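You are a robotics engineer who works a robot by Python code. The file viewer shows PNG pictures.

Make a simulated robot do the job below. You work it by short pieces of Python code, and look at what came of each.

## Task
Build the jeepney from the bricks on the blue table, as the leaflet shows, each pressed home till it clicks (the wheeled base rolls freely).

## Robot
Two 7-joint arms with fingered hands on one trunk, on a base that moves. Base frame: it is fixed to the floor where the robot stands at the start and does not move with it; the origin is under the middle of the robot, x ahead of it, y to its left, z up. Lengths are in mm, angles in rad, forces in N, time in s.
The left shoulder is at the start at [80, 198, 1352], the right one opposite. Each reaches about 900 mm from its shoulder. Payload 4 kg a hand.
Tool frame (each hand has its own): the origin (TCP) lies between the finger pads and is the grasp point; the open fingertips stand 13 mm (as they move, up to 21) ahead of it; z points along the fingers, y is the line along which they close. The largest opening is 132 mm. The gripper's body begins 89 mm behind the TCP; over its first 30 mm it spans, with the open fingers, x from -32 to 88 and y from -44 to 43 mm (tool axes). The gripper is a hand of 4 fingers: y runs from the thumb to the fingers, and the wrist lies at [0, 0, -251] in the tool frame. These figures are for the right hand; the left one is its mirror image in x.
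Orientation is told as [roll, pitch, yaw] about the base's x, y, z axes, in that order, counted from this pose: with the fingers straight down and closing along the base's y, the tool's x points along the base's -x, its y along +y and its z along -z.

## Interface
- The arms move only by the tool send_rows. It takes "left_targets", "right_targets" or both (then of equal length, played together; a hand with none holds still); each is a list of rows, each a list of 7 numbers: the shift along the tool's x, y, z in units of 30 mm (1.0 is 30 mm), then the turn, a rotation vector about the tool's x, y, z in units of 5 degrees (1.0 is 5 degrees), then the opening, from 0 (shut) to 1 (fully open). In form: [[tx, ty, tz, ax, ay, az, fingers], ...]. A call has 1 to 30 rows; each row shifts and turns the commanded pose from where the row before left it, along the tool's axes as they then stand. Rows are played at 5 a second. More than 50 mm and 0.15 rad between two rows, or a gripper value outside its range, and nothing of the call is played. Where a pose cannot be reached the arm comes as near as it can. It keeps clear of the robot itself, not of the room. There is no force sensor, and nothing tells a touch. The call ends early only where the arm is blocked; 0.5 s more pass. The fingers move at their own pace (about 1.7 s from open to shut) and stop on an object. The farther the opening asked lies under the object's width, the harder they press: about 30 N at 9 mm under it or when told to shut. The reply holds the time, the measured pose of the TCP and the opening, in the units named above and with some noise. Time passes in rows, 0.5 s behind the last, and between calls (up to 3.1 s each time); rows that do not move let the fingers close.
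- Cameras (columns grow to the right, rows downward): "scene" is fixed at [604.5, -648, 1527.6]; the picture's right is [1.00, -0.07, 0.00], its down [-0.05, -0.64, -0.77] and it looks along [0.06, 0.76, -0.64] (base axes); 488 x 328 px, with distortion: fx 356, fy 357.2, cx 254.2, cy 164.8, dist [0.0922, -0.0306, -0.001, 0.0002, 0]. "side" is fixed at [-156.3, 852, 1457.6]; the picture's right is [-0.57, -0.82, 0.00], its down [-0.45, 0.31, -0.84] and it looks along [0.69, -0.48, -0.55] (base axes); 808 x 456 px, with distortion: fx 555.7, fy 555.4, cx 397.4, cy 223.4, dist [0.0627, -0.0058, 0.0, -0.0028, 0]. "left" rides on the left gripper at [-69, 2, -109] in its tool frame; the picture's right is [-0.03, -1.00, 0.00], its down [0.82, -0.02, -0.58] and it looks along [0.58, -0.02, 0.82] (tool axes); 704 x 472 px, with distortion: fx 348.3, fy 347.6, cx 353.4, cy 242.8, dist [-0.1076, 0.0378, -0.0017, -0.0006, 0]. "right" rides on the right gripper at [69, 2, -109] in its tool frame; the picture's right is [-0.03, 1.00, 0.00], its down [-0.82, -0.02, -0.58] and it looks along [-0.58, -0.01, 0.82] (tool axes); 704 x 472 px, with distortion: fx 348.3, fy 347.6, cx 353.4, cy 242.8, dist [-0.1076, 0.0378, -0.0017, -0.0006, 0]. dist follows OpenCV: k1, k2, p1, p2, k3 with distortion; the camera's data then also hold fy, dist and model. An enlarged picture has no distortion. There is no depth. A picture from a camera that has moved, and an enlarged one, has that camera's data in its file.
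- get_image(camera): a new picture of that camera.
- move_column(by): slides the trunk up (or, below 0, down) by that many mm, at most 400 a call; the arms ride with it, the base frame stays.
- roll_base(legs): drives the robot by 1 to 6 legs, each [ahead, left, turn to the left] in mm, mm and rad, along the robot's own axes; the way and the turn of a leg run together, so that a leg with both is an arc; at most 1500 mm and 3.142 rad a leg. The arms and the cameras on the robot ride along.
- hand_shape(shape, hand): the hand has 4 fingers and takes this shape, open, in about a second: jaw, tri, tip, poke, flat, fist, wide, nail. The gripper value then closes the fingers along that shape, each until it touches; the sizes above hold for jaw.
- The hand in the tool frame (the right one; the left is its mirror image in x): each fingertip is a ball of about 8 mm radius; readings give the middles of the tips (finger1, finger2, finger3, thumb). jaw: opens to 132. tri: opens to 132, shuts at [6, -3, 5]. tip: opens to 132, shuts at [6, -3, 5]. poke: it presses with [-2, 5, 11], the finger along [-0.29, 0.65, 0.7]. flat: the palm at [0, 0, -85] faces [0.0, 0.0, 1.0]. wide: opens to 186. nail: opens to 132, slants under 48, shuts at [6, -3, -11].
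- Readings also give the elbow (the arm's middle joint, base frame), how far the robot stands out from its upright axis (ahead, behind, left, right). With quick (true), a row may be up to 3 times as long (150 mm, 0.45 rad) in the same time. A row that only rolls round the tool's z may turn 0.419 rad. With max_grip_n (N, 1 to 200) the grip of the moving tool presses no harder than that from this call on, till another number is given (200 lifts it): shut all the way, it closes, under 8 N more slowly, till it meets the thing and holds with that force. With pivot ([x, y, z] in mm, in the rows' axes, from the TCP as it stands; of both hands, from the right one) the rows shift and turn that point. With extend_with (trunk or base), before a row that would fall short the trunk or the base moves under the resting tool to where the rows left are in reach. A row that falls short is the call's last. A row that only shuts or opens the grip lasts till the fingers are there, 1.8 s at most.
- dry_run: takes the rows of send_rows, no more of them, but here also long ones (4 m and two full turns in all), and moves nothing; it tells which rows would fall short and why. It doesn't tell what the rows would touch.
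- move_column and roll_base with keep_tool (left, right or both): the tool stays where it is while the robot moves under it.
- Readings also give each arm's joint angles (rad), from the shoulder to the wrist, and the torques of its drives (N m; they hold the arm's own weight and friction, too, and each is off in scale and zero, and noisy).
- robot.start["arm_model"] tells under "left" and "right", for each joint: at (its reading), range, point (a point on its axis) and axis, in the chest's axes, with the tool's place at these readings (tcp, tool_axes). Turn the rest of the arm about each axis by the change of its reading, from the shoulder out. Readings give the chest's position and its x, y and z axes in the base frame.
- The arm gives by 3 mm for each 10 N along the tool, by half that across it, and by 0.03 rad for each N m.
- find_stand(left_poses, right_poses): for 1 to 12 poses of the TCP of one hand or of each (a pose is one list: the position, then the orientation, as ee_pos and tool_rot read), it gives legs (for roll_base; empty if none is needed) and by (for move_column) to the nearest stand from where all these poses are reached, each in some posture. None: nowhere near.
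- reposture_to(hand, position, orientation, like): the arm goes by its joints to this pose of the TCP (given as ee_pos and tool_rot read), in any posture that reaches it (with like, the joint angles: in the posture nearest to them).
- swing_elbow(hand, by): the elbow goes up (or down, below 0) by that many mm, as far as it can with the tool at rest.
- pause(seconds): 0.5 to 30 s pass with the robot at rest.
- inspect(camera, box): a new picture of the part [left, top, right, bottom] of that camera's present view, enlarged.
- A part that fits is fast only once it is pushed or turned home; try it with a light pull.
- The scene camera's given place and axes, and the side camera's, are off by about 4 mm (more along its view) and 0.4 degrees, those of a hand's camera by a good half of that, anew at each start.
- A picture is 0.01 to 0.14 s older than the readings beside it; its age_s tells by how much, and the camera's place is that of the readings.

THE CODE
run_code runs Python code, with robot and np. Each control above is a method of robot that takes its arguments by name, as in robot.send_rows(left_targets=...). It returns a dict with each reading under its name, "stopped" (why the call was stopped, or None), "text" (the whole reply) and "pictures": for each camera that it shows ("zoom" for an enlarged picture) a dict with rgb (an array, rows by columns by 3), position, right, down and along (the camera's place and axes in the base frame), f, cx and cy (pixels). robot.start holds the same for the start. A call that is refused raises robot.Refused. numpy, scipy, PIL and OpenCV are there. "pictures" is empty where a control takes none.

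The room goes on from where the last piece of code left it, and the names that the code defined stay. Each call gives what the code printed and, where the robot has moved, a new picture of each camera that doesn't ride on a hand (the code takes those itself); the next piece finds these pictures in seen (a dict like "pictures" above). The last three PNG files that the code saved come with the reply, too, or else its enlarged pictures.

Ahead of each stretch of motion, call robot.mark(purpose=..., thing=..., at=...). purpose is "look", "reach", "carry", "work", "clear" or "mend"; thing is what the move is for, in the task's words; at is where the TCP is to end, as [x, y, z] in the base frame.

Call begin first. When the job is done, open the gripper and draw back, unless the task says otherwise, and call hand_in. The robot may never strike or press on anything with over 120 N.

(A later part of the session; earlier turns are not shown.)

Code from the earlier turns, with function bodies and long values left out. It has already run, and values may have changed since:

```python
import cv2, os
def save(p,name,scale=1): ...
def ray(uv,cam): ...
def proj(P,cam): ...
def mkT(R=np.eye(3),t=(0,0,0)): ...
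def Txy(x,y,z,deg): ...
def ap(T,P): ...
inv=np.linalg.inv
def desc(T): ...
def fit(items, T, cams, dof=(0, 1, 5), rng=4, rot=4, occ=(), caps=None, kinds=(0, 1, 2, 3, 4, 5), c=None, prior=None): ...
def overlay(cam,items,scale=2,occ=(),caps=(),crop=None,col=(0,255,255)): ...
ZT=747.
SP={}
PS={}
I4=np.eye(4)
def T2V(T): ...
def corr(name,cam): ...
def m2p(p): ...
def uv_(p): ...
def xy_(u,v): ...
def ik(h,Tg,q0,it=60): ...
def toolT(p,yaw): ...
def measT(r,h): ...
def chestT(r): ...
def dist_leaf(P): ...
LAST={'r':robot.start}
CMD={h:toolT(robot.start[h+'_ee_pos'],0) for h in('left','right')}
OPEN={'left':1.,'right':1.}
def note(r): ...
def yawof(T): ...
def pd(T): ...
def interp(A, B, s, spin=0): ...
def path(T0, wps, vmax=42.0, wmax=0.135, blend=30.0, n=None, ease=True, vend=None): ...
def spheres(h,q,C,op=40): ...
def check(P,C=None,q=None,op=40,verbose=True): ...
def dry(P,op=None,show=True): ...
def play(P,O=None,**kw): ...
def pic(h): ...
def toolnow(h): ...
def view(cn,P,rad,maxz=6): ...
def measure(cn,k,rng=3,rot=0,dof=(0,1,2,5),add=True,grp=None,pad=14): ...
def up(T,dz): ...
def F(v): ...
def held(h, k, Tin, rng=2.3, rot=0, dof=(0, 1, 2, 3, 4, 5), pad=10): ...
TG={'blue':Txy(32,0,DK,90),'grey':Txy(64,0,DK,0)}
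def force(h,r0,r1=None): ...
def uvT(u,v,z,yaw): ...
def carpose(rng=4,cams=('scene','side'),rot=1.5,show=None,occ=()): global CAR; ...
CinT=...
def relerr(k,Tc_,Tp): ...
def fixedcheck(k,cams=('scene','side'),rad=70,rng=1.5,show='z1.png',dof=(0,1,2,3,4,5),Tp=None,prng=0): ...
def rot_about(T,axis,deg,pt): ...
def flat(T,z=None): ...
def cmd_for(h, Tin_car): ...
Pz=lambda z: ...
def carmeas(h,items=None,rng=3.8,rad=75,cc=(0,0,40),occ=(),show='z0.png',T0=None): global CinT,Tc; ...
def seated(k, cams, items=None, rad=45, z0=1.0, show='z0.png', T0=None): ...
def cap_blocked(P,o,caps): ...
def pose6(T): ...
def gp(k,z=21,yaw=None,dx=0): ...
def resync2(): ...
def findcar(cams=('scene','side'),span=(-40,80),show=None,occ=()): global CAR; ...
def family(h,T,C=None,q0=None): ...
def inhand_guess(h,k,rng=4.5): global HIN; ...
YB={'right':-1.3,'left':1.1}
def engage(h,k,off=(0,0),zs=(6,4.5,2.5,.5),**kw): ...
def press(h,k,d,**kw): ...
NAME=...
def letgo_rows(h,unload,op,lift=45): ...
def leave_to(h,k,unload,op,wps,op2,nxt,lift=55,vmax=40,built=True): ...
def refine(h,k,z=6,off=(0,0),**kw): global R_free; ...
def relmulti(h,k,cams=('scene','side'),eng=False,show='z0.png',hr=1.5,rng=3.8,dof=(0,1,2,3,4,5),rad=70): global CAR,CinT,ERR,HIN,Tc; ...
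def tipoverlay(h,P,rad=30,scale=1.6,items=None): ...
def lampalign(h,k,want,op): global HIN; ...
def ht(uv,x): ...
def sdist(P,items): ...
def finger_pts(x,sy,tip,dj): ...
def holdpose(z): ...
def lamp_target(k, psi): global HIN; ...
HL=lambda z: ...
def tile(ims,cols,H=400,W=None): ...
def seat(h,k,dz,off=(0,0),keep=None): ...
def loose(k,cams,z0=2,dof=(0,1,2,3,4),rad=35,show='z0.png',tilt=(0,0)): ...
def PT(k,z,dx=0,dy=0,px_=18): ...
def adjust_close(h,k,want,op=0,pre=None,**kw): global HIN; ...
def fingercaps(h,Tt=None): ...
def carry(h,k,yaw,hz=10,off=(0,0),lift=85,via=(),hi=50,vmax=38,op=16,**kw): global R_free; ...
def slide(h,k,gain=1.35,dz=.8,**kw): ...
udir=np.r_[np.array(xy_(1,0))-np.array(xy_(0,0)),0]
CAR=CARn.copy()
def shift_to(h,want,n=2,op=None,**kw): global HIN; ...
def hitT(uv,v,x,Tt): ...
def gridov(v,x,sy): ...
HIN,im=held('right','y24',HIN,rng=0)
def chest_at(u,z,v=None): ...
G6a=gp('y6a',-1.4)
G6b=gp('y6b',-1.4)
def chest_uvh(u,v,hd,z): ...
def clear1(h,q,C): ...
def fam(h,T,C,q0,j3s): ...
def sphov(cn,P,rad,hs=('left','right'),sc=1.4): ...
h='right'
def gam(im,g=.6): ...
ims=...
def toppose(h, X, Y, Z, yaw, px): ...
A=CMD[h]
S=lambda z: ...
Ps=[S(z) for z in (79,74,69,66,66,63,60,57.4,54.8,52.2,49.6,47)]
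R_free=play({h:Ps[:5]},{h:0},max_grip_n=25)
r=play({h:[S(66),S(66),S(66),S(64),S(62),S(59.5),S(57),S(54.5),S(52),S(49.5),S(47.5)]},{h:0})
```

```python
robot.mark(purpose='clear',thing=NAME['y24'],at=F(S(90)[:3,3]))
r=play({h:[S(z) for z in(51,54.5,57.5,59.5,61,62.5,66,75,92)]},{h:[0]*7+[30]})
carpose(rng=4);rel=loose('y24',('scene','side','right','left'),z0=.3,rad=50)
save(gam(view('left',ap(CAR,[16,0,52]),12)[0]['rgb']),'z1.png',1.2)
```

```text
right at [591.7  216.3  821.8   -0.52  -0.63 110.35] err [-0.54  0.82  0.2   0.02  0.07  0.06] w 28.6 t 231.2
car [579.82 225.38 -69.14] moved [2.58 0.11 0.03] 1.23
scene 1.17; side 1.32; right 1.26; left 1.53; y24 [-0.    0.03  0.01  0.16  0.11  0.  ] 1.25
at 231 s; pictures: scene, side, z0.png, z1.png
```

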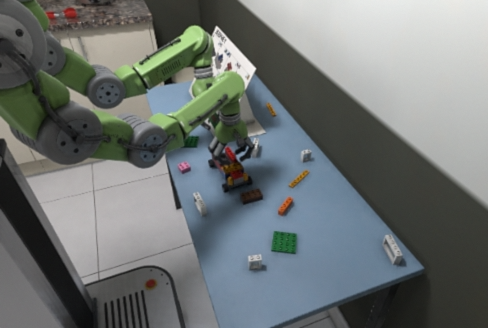

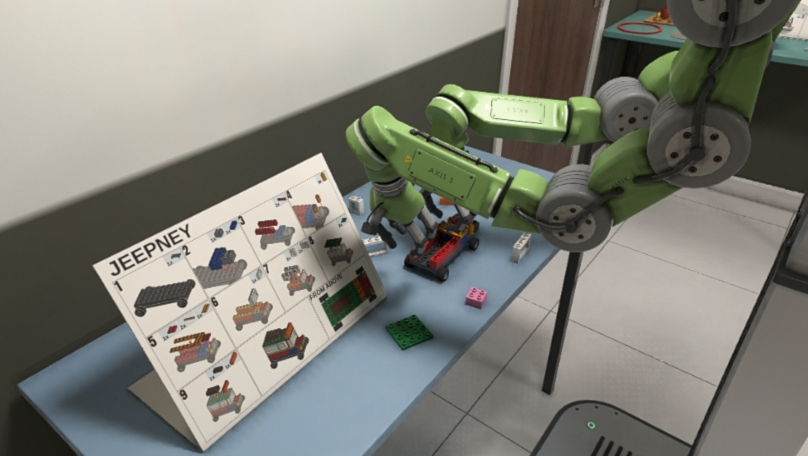

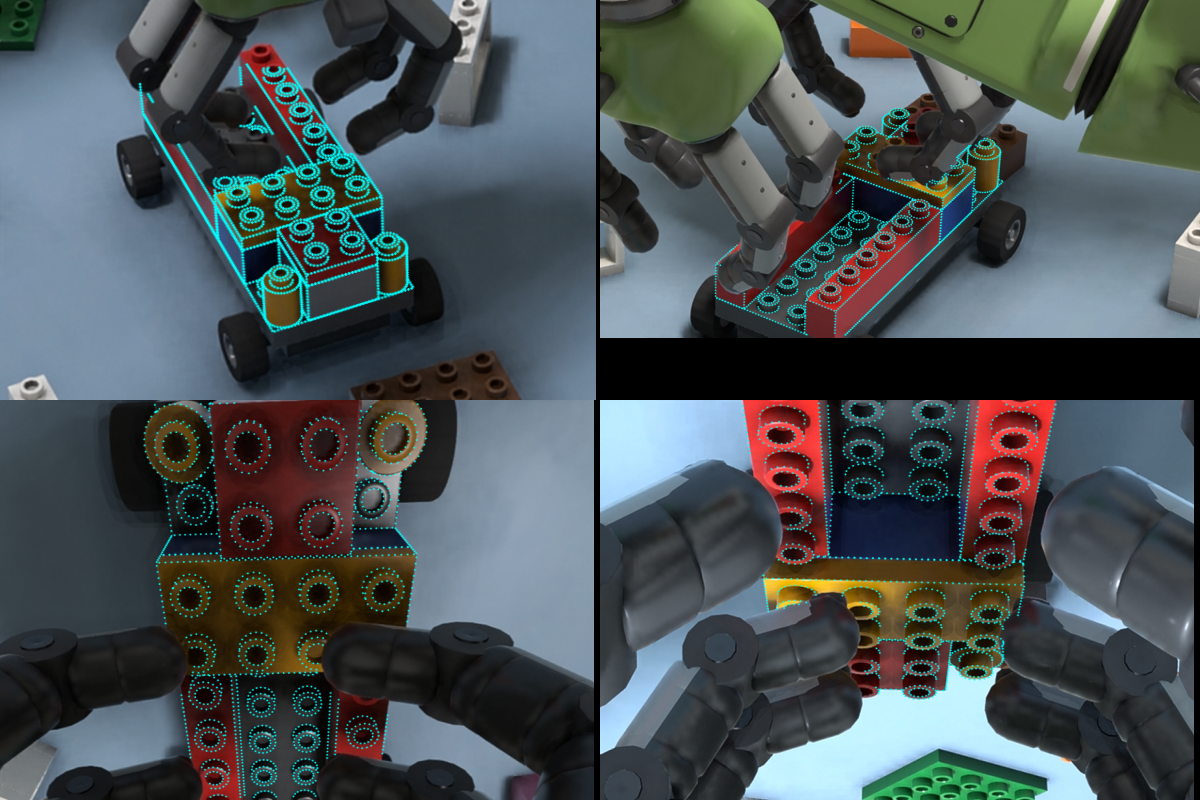

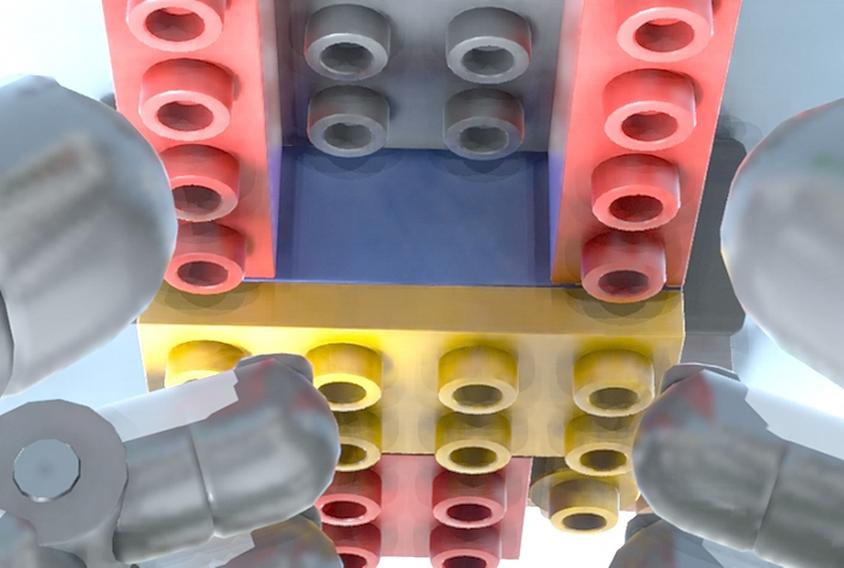

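```python
for k in('r22','redA','redB','blue','grey','lampA','lampB'):
    try: loose(k,('scene','side','right','left'),z0=.3,rad=55,show=None)
    except Exception as e: print(k,e)
TG['y6a'][1,3]=-24;TG['y6b'][1,3]=24
C0=chestT(LAST['r']);u_,v_=uv_(C0[:2,3]);print(u_,v_,LAST['r']['trunk travel left (down, up)'])
U0,V0=-12,335;du,dv=U0-u_,V0-v_
L0=uvT(174,565,950,-160);Ra=uv_(G6a[:2,3]);R0_=uvT(Ra[0]-du,Ra[1]-dv,850,46.5)
P={'left':path(CMD['left'],[L0],n=13),'right':path(CMD['right'],[up(CMD['right'],18),R0_],n=13)}
q=check(P,op=30);print(dry(P))
```

```text
scene 1.19; side 1.31; right 1.33; left 1.42; r22 [ 0.06  0.   -0.03  0.36 -0.06 -0.  ] 1.3
scene 1.14; side 1.32; right 1.38; left 1.59; redA [-0.05  0.11 -0.04  0.08  0.02  0.  ] 1.43
scene 1.2; side 1.23; right 1.34; left 1.54; redB [ 0.09 -0.03  0.01 -0.3  -0.04 -0.  ] 1.47
scene 1.17; side 1.3; right 1.29; left 1.53; blue [-0.16 -0.    0.38 -0.03  0.25  0.  ] 1.35
scene 1.17; side 1.32; right 1.27; left 1.52; grey [ 0.22 -0.16 -0.1  -1.13 -1.42 -0.  ] 1.52
scene 1.18; side 1.3; right 1.33; left 1.55; lampA [-0.1  -0.06 -0.08 -0.39  0.34  0.  ] 1.4
scene 1.14; side 1.31; right 1.27; left 1.44; lampB [ 0.06 -0.34  0.2  -0.91 -0.15 -0.  ] 1.28
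-301.6154 390.37054 [-761.0, 79.0]
{'leaf': 49.26, 'wall': 304.34, 'arms': 60.1, 'ik': 0.01, 'j7': 2.21} {'left': array([-0.05, -0.3 ,  1.19,  1.09,  1.07, -2.61, -0.4 ]), 'right': array([-0.64, -0.11,  0.57,  1.4 ,  2.26,  2.36,  0.82])}
DRY: every row is in reach
True
at 231 s; pictures: scene, side, 1464_zoom.png, 1466_zoom.png, 1468_zoom.png
```

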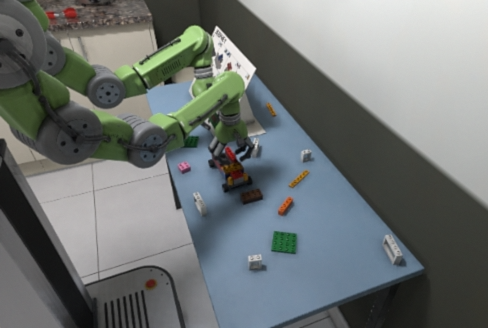

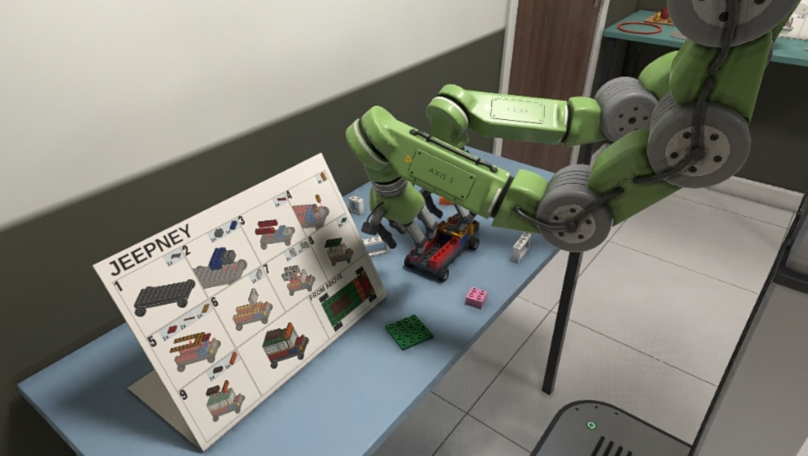

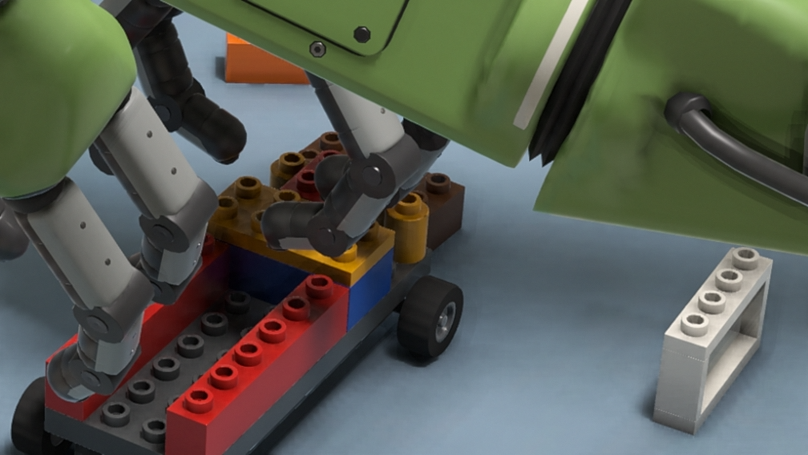

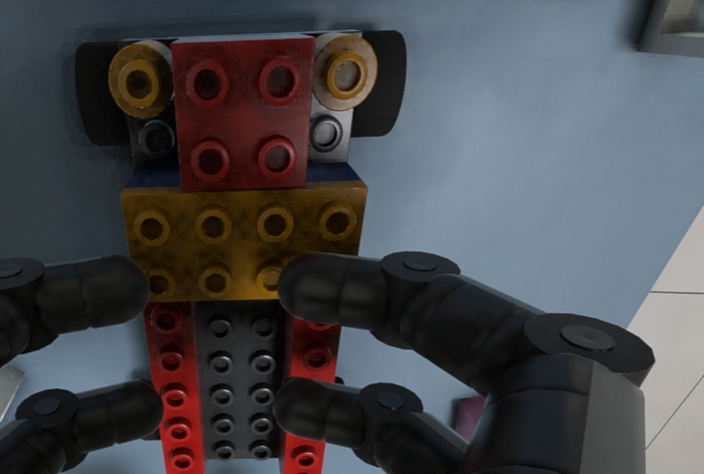

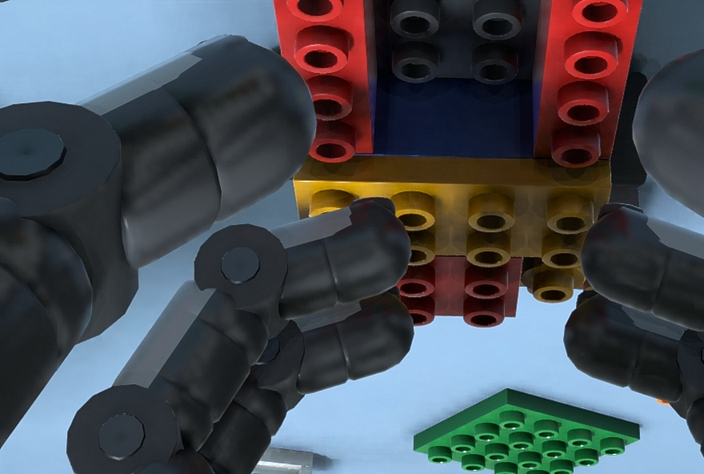

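```python
robot.mark(purpose='reach',thing='yellow 1x6 plates',at=F(G6b[:3,3]))
play(P,{'right':28})
r=note(robot.hand_shape(shape='nail',hand='left'));OPEN['left']=1.0
r=note(robot.move_column(by=78));print(r['stopped'],r['trunk travel left (down, up)'])
resync2()
# clearance along the base move
C=chestT(r);q={h_:np.array(r[h_+'_joint angles']) for h_ in('left','right')}
out=[]
for s in np.linspace(0,1,11):
    Cs=C.copy();Cs[:2,3]=xy_(u_+du*s,v_+dv*s);S_=spheres('left',q['left'],Cs,132);out.append(((dist_leaf(S_[:,:3])-S_[:,3]).min().round(),(540-max(uv_(p[:2])[0]+p[3] for p in S_)).round()))
print(out)
```

```text
left at [ 546.9   313.6   948.5    -0.06   -0.06 -160.03] err [-0.71  0.93 -1.5  -0.06 -0.06 -0.03] w 30.7 t 234.6
right at [510.8  152.8  851.7   -0.17   0.11  46.29] err [-0.18  0.68  1.7  -0.17  0.11 -0.21] w 28.7 t 234.6
None [-839.0, 1.0]
[(np.float64(132.0), np.float64(318.0)), (np.float64(107.0), np.float64(289.0)), (np.float64(83.0), np.float64(260.0)), (np.float64(60.0), np.float64(231.0)), (np.float64(40.0), np.float64(202.0)), (np.float64(27.0), np.float64(173.0)), (np.float64(35.0), np.float64(144.0)), (np.float64(39.0), np.float64(115.0)), (np.float64(57.0), np.float64(86.0)), (np.float64(81.0), np.float64(57.0)), (np.float64(107.0), np.float64(28.0))]
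at 237 s; pictures: scene, side
```

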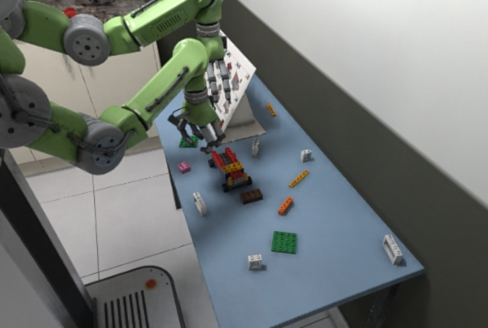

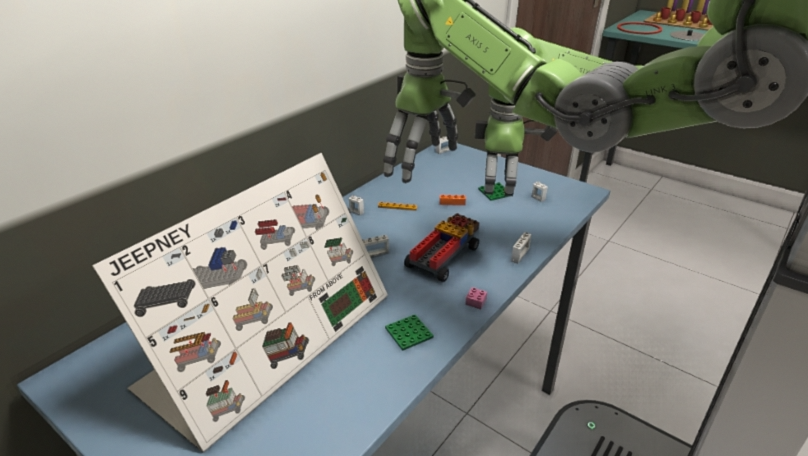

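```python
vs=[view('scene',ap(PS['brown'],[0,0,10]),50)[0]]
T,s=fit([(SP['brown'],I4)],PS['brown'],vs,rng=9,rot=8);print('brown',desc(T)-desc(PS['brown']),s);im=overlay(vs[0],[(SP['brown'],T)],1.5)
if s>1: PS['brown']=T
save(im,'z0.png')
r=note(robot.roll_base(legs=[[du,dv,0]]));print(r['stopped'],r['robot x, y, heading'],uv_(chestT(r)[:2,3]),chestT(r)[2,3],r['clock'])
resync2()
for h_ in('left','right'): print(h_,pd(CMD[h_]),uv_(CMD[h_][:2,3]))
```

```text
brown [ 1.9  -4.94  0.    0.    0.    2.79] 1.352861021446264
None [438.5, 38.0, 0.304] [ -8.9  332.97] 1428.6 239.9
left [ 841.32  346.22 1027.06   -0.14   -0.21 -160.19] [464.03 507.71]
right [805.97 184.84 927.84  -0.13   0.05  46.18] [381.29 364.71]
at 240 s; pictures: scene, side, z0.png
```

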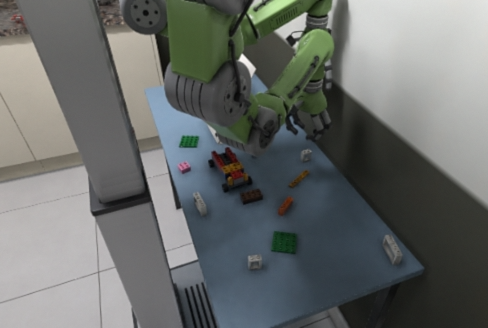

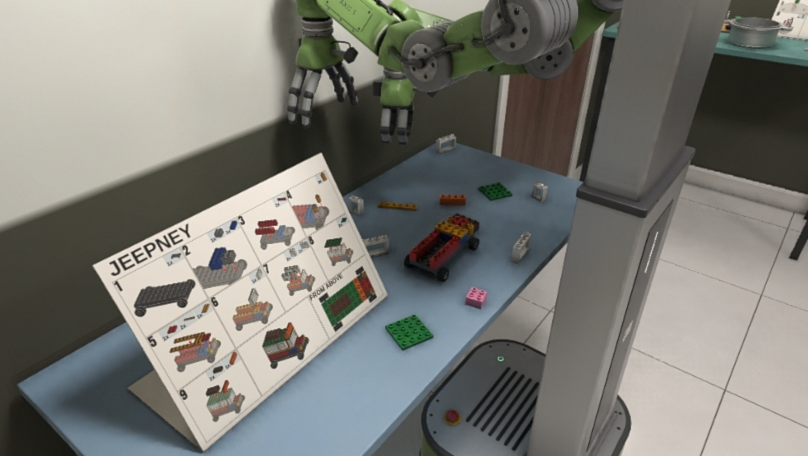

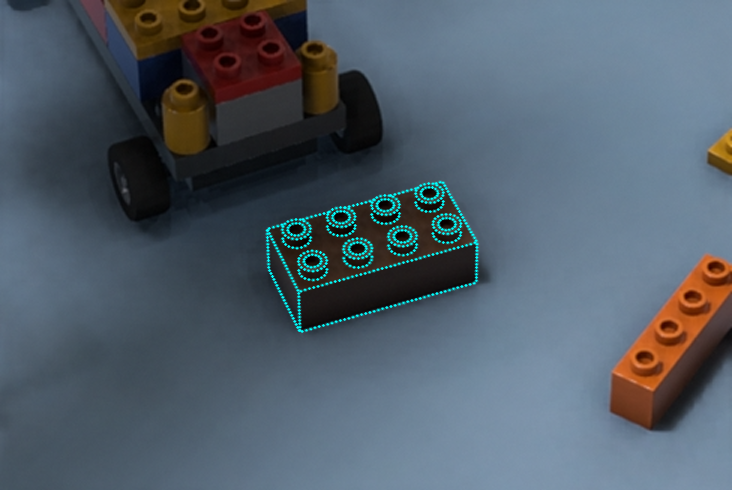

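```python
ims=[]
for cn in('left','right','scene','side'):
    p=corr(cn,pic(cn));im=gam(p['rgb'],.75).copy()
    for uu,col in((520,(0,255,0)),(540,(255,255,0)),(560,(255,0,0))):
        Q=np.array([[*xy_(uu,vv),ZT] for vv in range(-50,1150,25)])
        Q=Q[(Q-p['position'])@p['along']>50]
        for u,w in proj(Q,p):
            if 0<u<900 and 0<w<600: cv2.circle(im,(int(round(u)),int(round(w))),1,col,-1)
    ims.append(im)
save(tile(ims,2,560,900),'z0.png')
```

```text
at 240 s; pictures: z0.png
```

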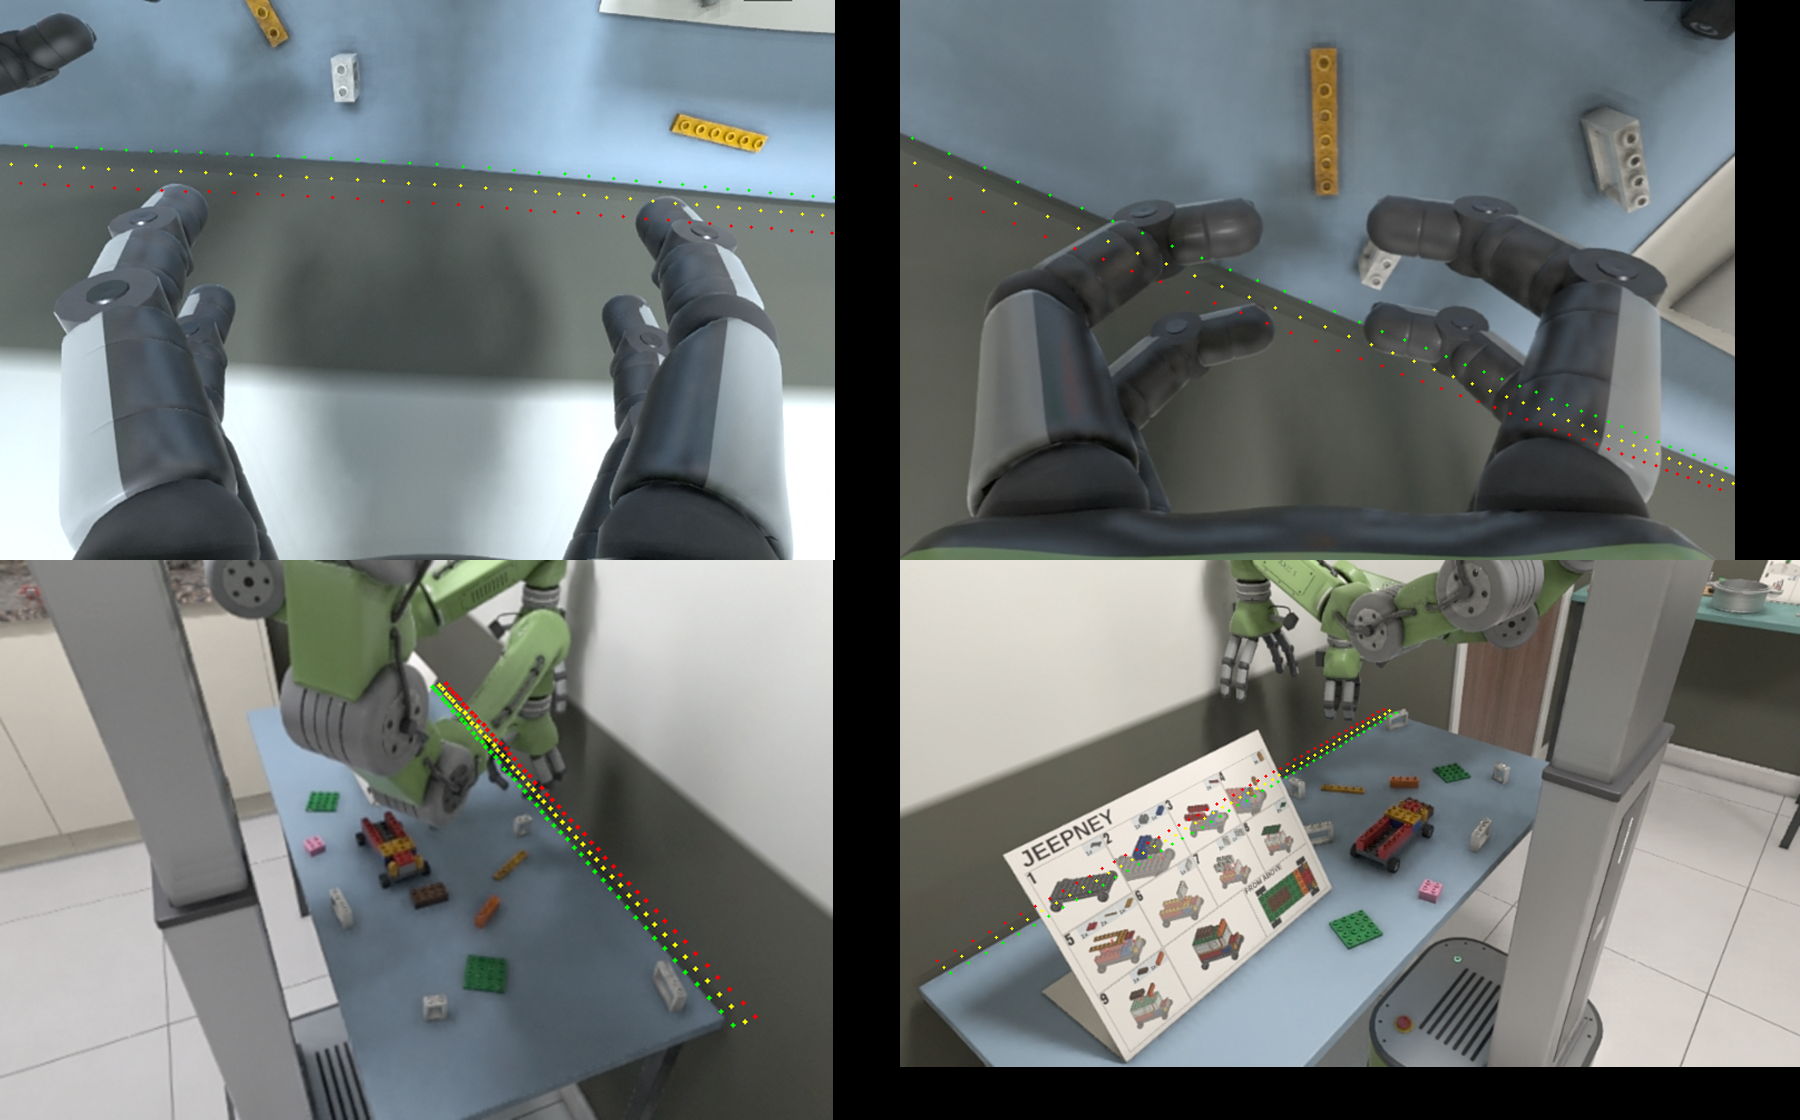

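```python
L=[]
for cn,cols,rows in(('left',(250,330,400,480),(290,350)),('scene',(380,420,470),(90,215)),('side',(20,80,140),(150,240))):
    p=corr(cn,pic(cn));g=cv2.GaussianBlur(p['rgb'].mean(2).astype(np.float32),(0,0),1.5)
    for c in cols:
        col=g[rows[0]:rows[1],c];d=np.abs(np.gradient(col));i=d.argmax();w=rows[0]+i+(d[i-1]-d[i+1])/(2*(d[i-1]-2*d[i]+d[i+1]))
        dd=np.atleast_2d(ray(np.array([[c,w]],float),p))[0];o=p['position'];ou=uv_(o[:2])[0];duu=dd@udir
        L.append((cn,ou,o[2],duu,dd[2]));print(cn,c,round(w,1),[round(o[2]+dd[2]*(uu-ou)/duu,1) for uu in(530,540,550,560)])
```

```text
left 250 321.0 [np.float64(1015.0), np.float64(1006.2), np.float64(997.4), np.float64(988.6)]
left 330 318.1 [np.float64(1010.2), np.float64(1001.0), np.float64(991.9), np.float64(982.7)]
left 400 322.4 [np.float64(1011.2), np.float64(1002.1), np.float64(993.0), np.float64(983.9)]
left 480 325.6 [np.float64(1011.7), np.float64(1002.6), np.float64(993.6), np.float64(984.5)]
scene 380 119.9 [np.float64(1010.8), np.float64(1002.1), np.float64(993.5), np.float64(984.8)]
scene 420 152.4 [np.float64(1009.9), np.float64(1001.2), np.float64(992.5), np.float64(983.9)]
scene 470 193.0 [np.float64(1008.4), np.float64(999.7), np.float64(991.0), np.float64(982.3)]
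side 20 220.4 [np.float64(1009.6), np.float64(1004.4), np.float64(999.2), np.float64(994.0)]
side 80 197.2 [np.float64(1009.5), np.float64(1004.3), np.float64(999.1), np.float64(993.9)]
side 140 174.3 [np.float64(1008.5), np.float64(1003.3), np.float64(998.1), np.float64(992.8)]
at 240 s; pictures: none, as the robot has not moved
```

```python
Tt=toolnow('right');print(LAST['r']['right_fingertips'])
ims=[]
for sy in(1,-1):
    v,_=view('right',ap(Tt,[25,sy*48,-42]),24);im=v['rgb'].copy();im=gam(im,.7).copy()
    for y in range(36,72,4):
        for z in range(-64,-20,4):
            u,w=proj(ap(Tt,np.array([[29,sy*y+YB['right'],z]])),v)[0]
            cv2.circle(im,(int(round(u)),int(round(w))),2,(255,0,0) if (y==60 or z==-48) else (255,255,0),-1)
    ims.append(im)
v,_=view('scene',ap(Tt,[0,0,-40]),70);ims.append(v['rgb'])
save(tile(ims,3,430,640),'z0.png')
```

```text
[[18.4, 22.2, -10.3], [-17.4, 21.6, -10.9], [-17.9, -21.6, -10.6], [18.8, -21.9, -11.0]]
at 240 s; pictures: z0.png
```

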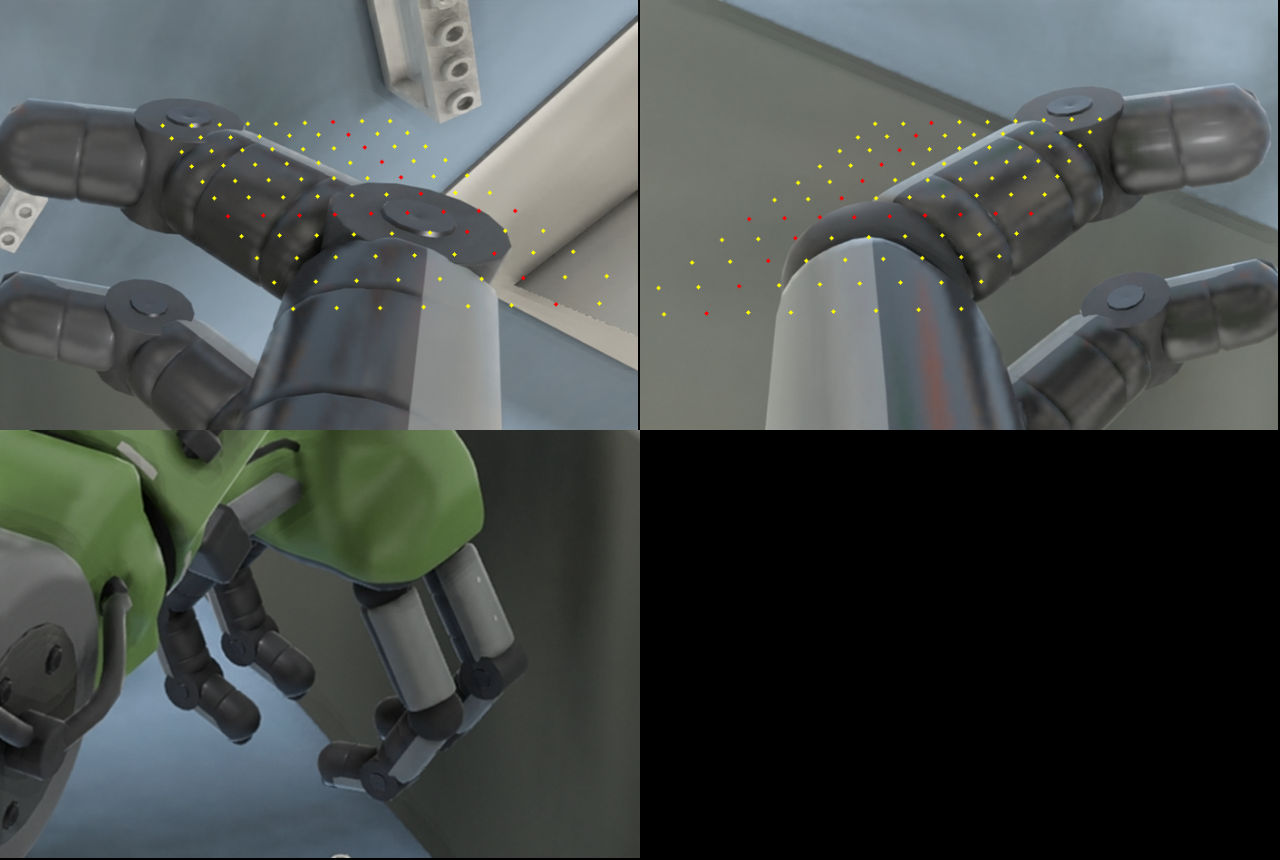

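```python
T,im=measure('right','y6a',add=False,rng=4);PS['y6a']=T;G6a=gp('y6a',-1.4)
T,im2=measure('left','y6b',add=False,rng=5);print(uv_(T[:2,3]));PS['y6b']=T;G6b=gp('y6b',-1.4);save(tile([im,im2],2,400,600),'z0.png')
HB=mkT(t=-8*udir)@up(G6b,105);M=uvT(457,700,975,-105)
P={'left':path(CMD['left'],[M,mkT(t=-8*udir)@up(G6b,160),HB],n=16),'right':path(CMD['right'],[up(G6a,26)],n=12)}
P['right']+=[P['right'][-1]]*4
q=check(P,op=19);print(dry(P))
C=chestT(LAST['r']);qq=np.array(LAST['r']['left_joint angles']);out=[]
for i,T in enumerate(P['left']+[up(G6b,z) for z in(75,50,30,20,10,5,0)]):
    qq,e=ik('left',inv(C)@T,qq,100);S_=spheres('left',qq,C,max(19,132-15*i));out.append((clear1('left',qq,C)[0],round(max(uv_(p[:2])[0]+p[3] for p in S_)),round(float(e),3)))
print(np.array(out).T)
```

```text
right y6a [ 0.36 -0.03  0.04] [ 0.24 -0.14  0.72  0.06] 1.27
left y6b [ 1.09 -1.63  0.05] [ 1.07 -1.28 -0.46  0.06] 1.67
[467.14 787.57]
{'leaf': 59.07, 'wall': 23.57, 'arms': 74.3, 'ik': 0.01, 'j7': 1.2} {'left': array([ 0.59,  0.15,  0.58,  0.76,  0.57, -1.81, -0.13]), 'right': array([-0.65,  0.08,  0.2 ,  1.13,  2.63,  1.69,  1.2 ])}
DRY: every row is in reach
True
[[134.9 118.5 103.8  91.4  82.   76.5  73.1  70.1  67.9  67.3  69.9  71.5  70.5  71.4  65.5  59.1  43.8  30.6  21.9  18.4  15.9  15.2  15.1]
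 [516.  516.  515.  514.  513.  512.  511.  510.  510.  509.  510.  510.  511.  511.  511.  511.  519.  519.  519.  519.  519.  519.  519. ]
 [  0.    0.    0.    0.    0.    0.    0.    0.    0.    0.    0.    0.    0.    0.    0.    0.    0.    0.    0.    0.    0.    0.    0. ]]
at 240 s; pictures: scene, side, z0.png
```

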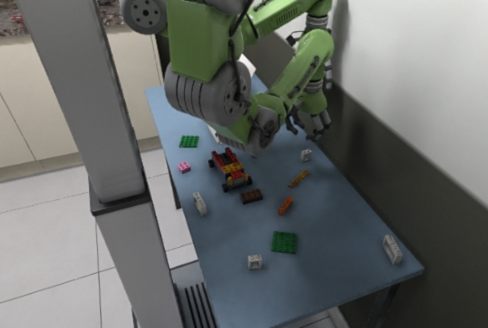

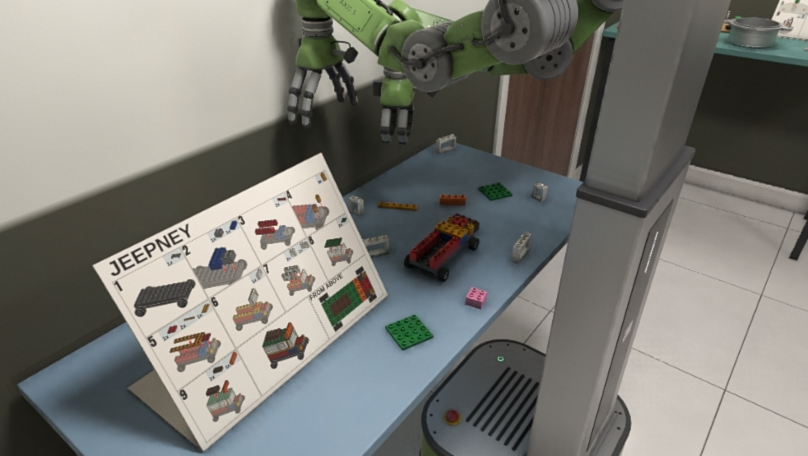

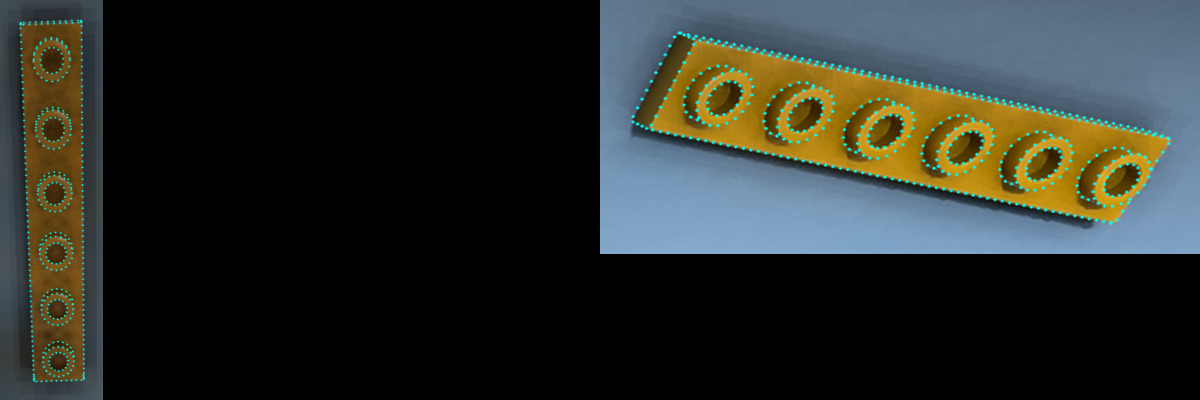

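```python
M=uvT(455,720,985,-142)
PL_=path(CMD['left'],[M,HB],n=19,blend=45);PR=path(CMD['right'],[up(G6a,26)],n=12)
P={'left':PL_,'right':PR+[PR[-1]]*7}
q=check(P,op=19);print([round(yawof(T)) for T in PL_])
qq=np.array(LAST['r']['left_joint angles']);out=[]
for i,T in enumerate(P['left']):
    qq,e=ik('left',inv(C)@T,qq,100);S_=spheres('left',qq,C,max(19,132-7*i));out.append((clear1('left',qq,C)[0],round(max(uv_(p[:2])[0]+p[3] for p in S_))))
out=np.array(out);print(out.T)
mx=max(np.linalg.norm(T2V(inv(a)@b)[3:]) for a,b in zip([CMD['left']]+PL_[:-1],PL_));print(mx)
if out[:,0].min()>30 and out[:,1].max()<526 and mx<8.5 and dry(P):
    r=play(P,{'left':21,'right':21})
    print(r['left_fingertips'],r['right_fingertips'],r['left_joint angles'],chestT(r)[2,3],clear1('left',np.array(r['left_joint angles']),chestT(r)))
```

```text
{'leaf': 49.69, 'wall': 23.84, 'arms': 77.22, 'ik': 0.0, 'j7': 1.2} {'left': array([ 0.59,  0.17,  0.54,  0.81,  0.58, -1.83, -0.13]), 'right': array([-0.65,  0.08,  0.2 ,  1.13,  2.63,  1.69,  1.2 ])}
[-159, -156, -154, -151, -148, -146, -141, -136, -130, -124, -119, -113, -107, -101, -96, -90, -84, -81, -79]
[[131.9 111.   94.6  85.2  82.2  79.7  74.3  65.4  58.   52.7  49.8  49.7  52.3  57.5  64.9  70.3  63.6  59.4  57.4]
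 [516.  515.  513.  512.  510.  509.  508.  508.  509.  511.  512.  512.  511.  510.  510.  510.  511.  511.  511. ]]
5.708763792759022
DRY: every row is in reach
left at [752.1  611.8  852.1   -0.17   0.11 -79.07] err [ 0.51  0.45 -0.3  -0.17  0.11 -0.18] w 20.8 t 244.1
right at [802.7  188.   773.6   -0.29   0.11  46.18] err [-1.38  0.64  0.2  -0.29  0.11 -0.35] w 19.5 t 244.1
[[-17.8, 17.7, -11.1], [18.0, 17.8, -11.0], [18.6, -18.7, -10.9], [-18.5, -18.5, -10.6]] [[17.9, 18.2, -10.2], [-17.6, 17.8, -11.3], [-18.8, -18.2, -10.8], [18.0, -17.7, -11.0]] [0.586, 0.155, 0.567, 0.785, 0.571, -1.822, -0.126] 1428.5 (np.float64(58.2), 7)
at 244 s; pictures: scene, side
```

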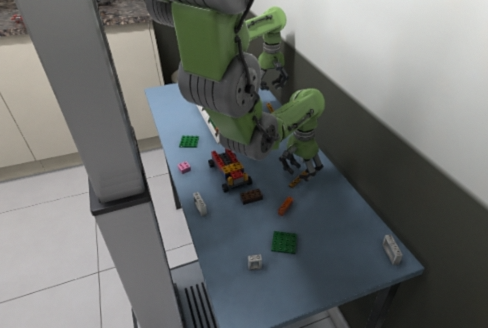

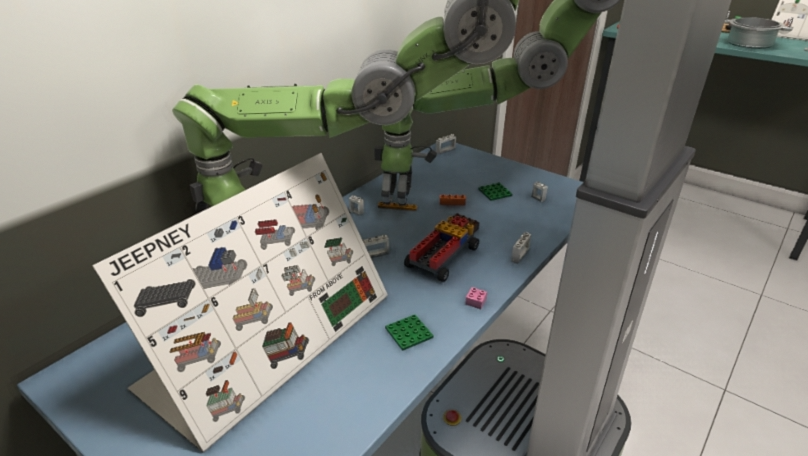

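```python
r=note(robot.swing_elbow(hand='left',by=25));print(r['stopped'],r['left_joint angles'],r['left_elbow'],pd(measT(r,'left'))-pd(CMD['left']),chestT(r)[2,3],r['clock'])
C=chestT(r);qq=np.array(r['left_joint angles']);out=[]
for T in [up(G6b,z) for z in(105,75,50,30,20,10,5,0,-2)]:
    qq,e=ik('left',inv(C)@T,qq,100);out.append((clear1('left',qq,C)[0],round(float(e),4)))
print(np.array(out).T,qq)
HS={}
inhand_guess('left','y6b');HS['left']=HIN.copy();inhand_guess('right','y6a');HS['right']=HIN.copy()
```

```text
None [0.586, 0.105, 0.754, 0.586, 0.531, -1.735, -0.168] [565.2, 375.6, 1178.0] [ 0.31  0.85 -0.2  -0.06  0.11 -0.18] 1429.2 244.8
[[68.6 50.3 36.5 27.1 23.2 20.3 19.3 18.9 18.9]
 [ 0.   0.   0.   0.   0.   0.   0.   0.   0. ]] [ 0.58  0.59  0.11  0.32  0.33 -1.21 -0.36]
left y6b [-0.94  0.43 -0.15] [-0.93  0.37  0.18 -0.15] 1.64
y6b in hand [  1.37   8.05 103.56] [-179.86    0.1   179.89] 1.61
right y6a [0.74 0.15 0.08] [ 0.54 -0.05  0.61  0.08] 1.27
y6a in hand [ 0.22 -1.46 24.38] [-179.76    0.08  179.55] 1.26
at 245 s; pictures: scene, side, z0.png
```

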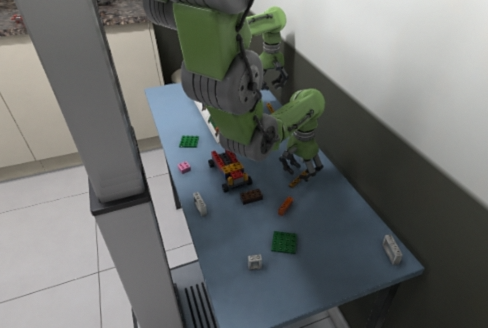

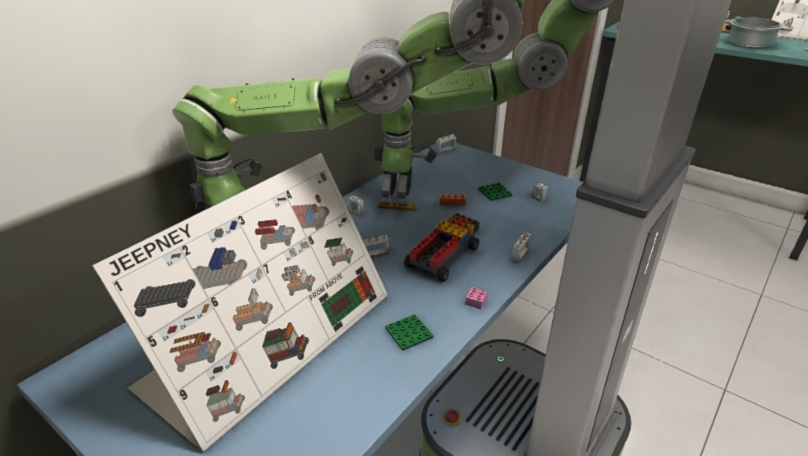

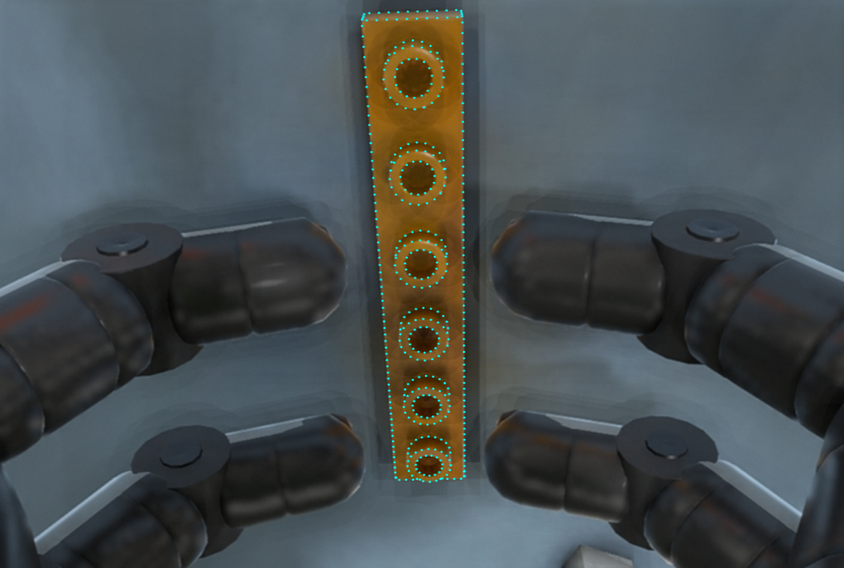

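```python
def shiftT(h,want,yawfix=True):
    H=HS[h];d=H[:3,3]-np.array([want[0],want[1]+YB[h],want[2]]);M=mkT(t=d)
    if yawfix:
        a=np.degrees(np.arctan2(H[1,0],H[0,0]));a=(a+45)%90-45;M=M@Txy(0,0,0,a)
    HS[h]=inv(M)@H;return CMD[h]@M
GL=shiftT('left',(0,2.5,12));GR=shiftT('right',(.6,0,9))
P={'left':path(CMD['left'],[GL],n=8)};P['right']=[interp(CMD['right'],GR,s) for s in(0,0,0,0,.15,.5,.85,1)]
r=play(P);C=chestT(r);print(r['left_joint angles'],C[2,3],clear1('left',np.array(r['left_joint angles']),C))
ims=[]
for h_,k in(('left','y6b'),('right','y6a')):
    HS[h_],im=held(h_,k,HS[h_],dof=(0,1,2,5));ims.append(im)
save(tile(ims,2,480,720),'z0.png')
save(tile([sphov('side',[*xy_(360,720),1030],130,hs=('left',),sc=1.),gam(view('scene',[*xy_(450,780),880],130)[0]['rgb'],.7)],2,480,860),'z1.png')
```

```text
left at [754.6  614.3  762.8   -0.06   0.11 -79.07] err [-1.09  0.75  1.96 -0.06  0.11 -0.29] w 20.8 t 247.4
right at [803.3  188.6  759.1   -0.17   0.11  46.64] err [-1.15  1.08  1.08 -0.17  0.11 -0.34] w 19.5 t 247.4
[0.581, 0.419, 0.321, 0.398, 0.374, -1.339, -0.316] 1429.2 (np.float64(19.3), 7)
y6b in hand [ 1.25  3.76 12.74] [-179.86    0.1   179.89] 1.55
y6a in hand [ 0.55 -1.16 10.25] [-179.76    0.08 -179.9 ] 1.21
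at 247 s; pictures: scene, side, z0.png, z1.png
```

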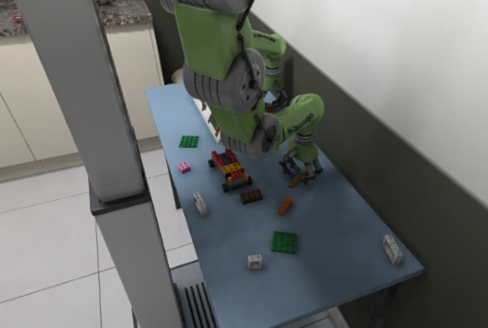

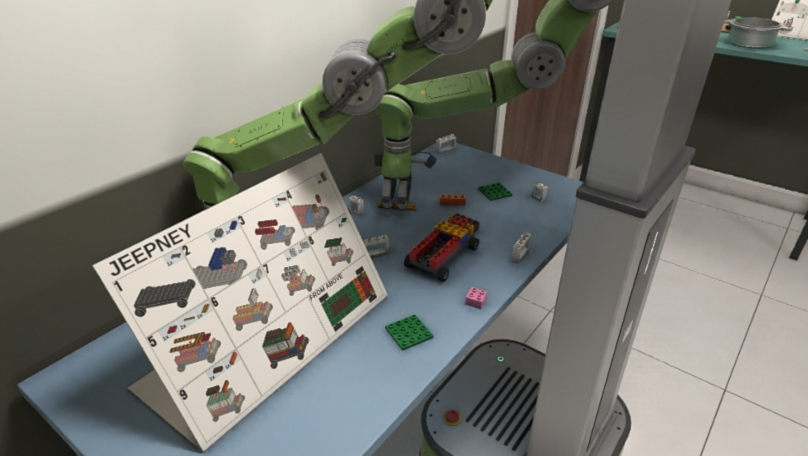

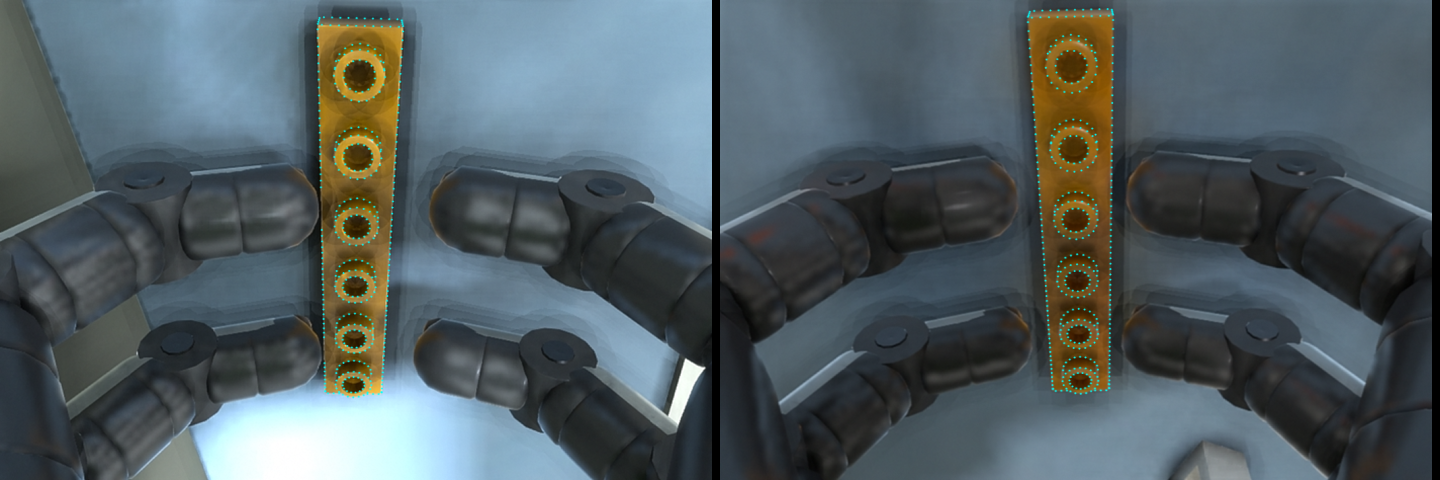

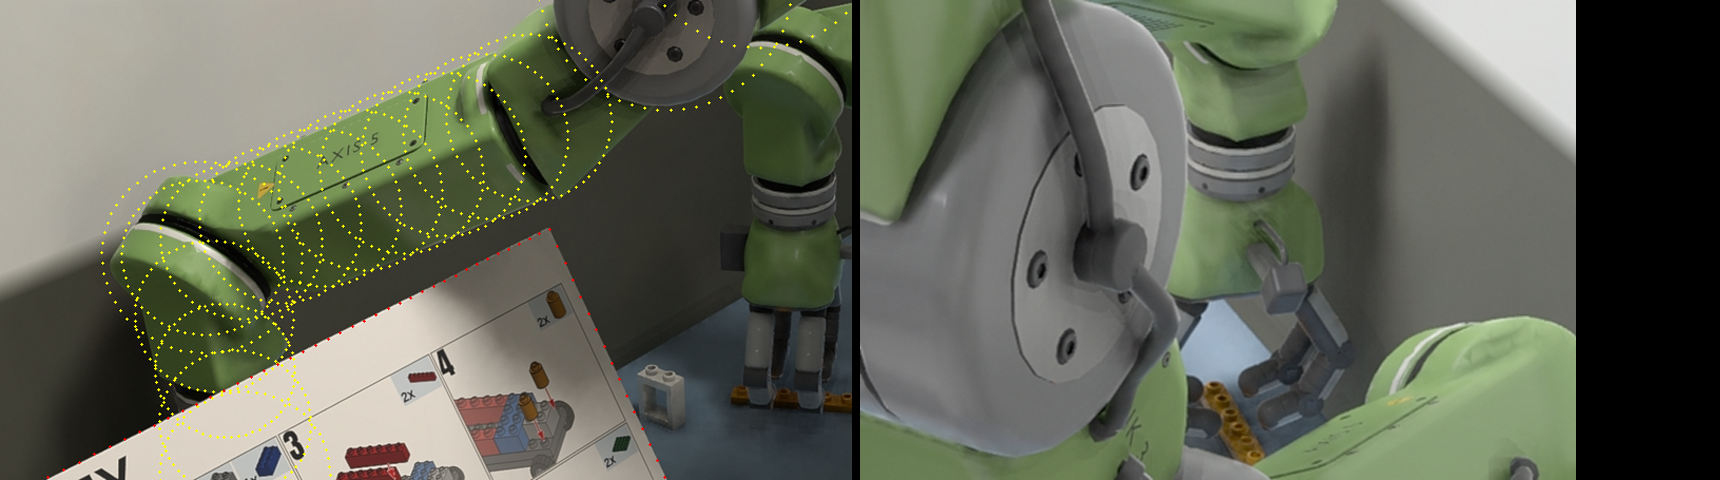

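```python
GL=shiftT('left',(0,1.3,.5));GR=shiftT('right',(.6,0,.5))
P={h_:[interp(CMD[h_],G,s) for s in(.4,.8,1,1)]+[G]*7 for h_,G in(('left',GL),('right',GR))}
r=play(P,{'left':[21]*4+[0],'right':[21]*4+[0]},max_grip_n=8);C=chestT(r);print(r['left_fingertips'],r['right_fingertips'],C[2,3],clear1('left',np.array(r['left_joint angles']),C))
ims=[]
for h_,k in(('left','y6b'),('right','y6a')):
    HS[h_],im=held(h_,k,HS[h_]);ims.append(im)
save(tile(ims,2,480,720),'z0.png')
```

```text
left at [756.5  615.4  750.7   -0.06   0.11 -79.07] err [-0.28  0.37  2.1  -0.06  0.11 -0.39] w 11.5 t 250.7
right at [803.2  188.7  749.9   -0.17   0.11  46.64] err [-1.18  1.05  1.63 -0.17  0.11 -0.24] w 11.1 t 250.7
[[-17.4, 12.3, -10.4], [18.2, 12.0, -10.7], [17.4, -12.8, -10.6], [-18.6, -13.4, -11.7]] [[17.8, 13.2, -10.3], [-18.1, 13.0, -11.2], [-18.4, -13.2, -10.9], [17.8, -12.8, -11.5]] 1429.2 (np.float64(17.6), 7)
y6b in hand [0.49 0.47 0.7 ] [-178.06   -0.01 -179.36] 1.64
y6a in hand [ 0.59 -1.82  1.18] [-179.57    0.48  179.76] 1.19
at 251 s; pictures: scene, side, z0.png
```

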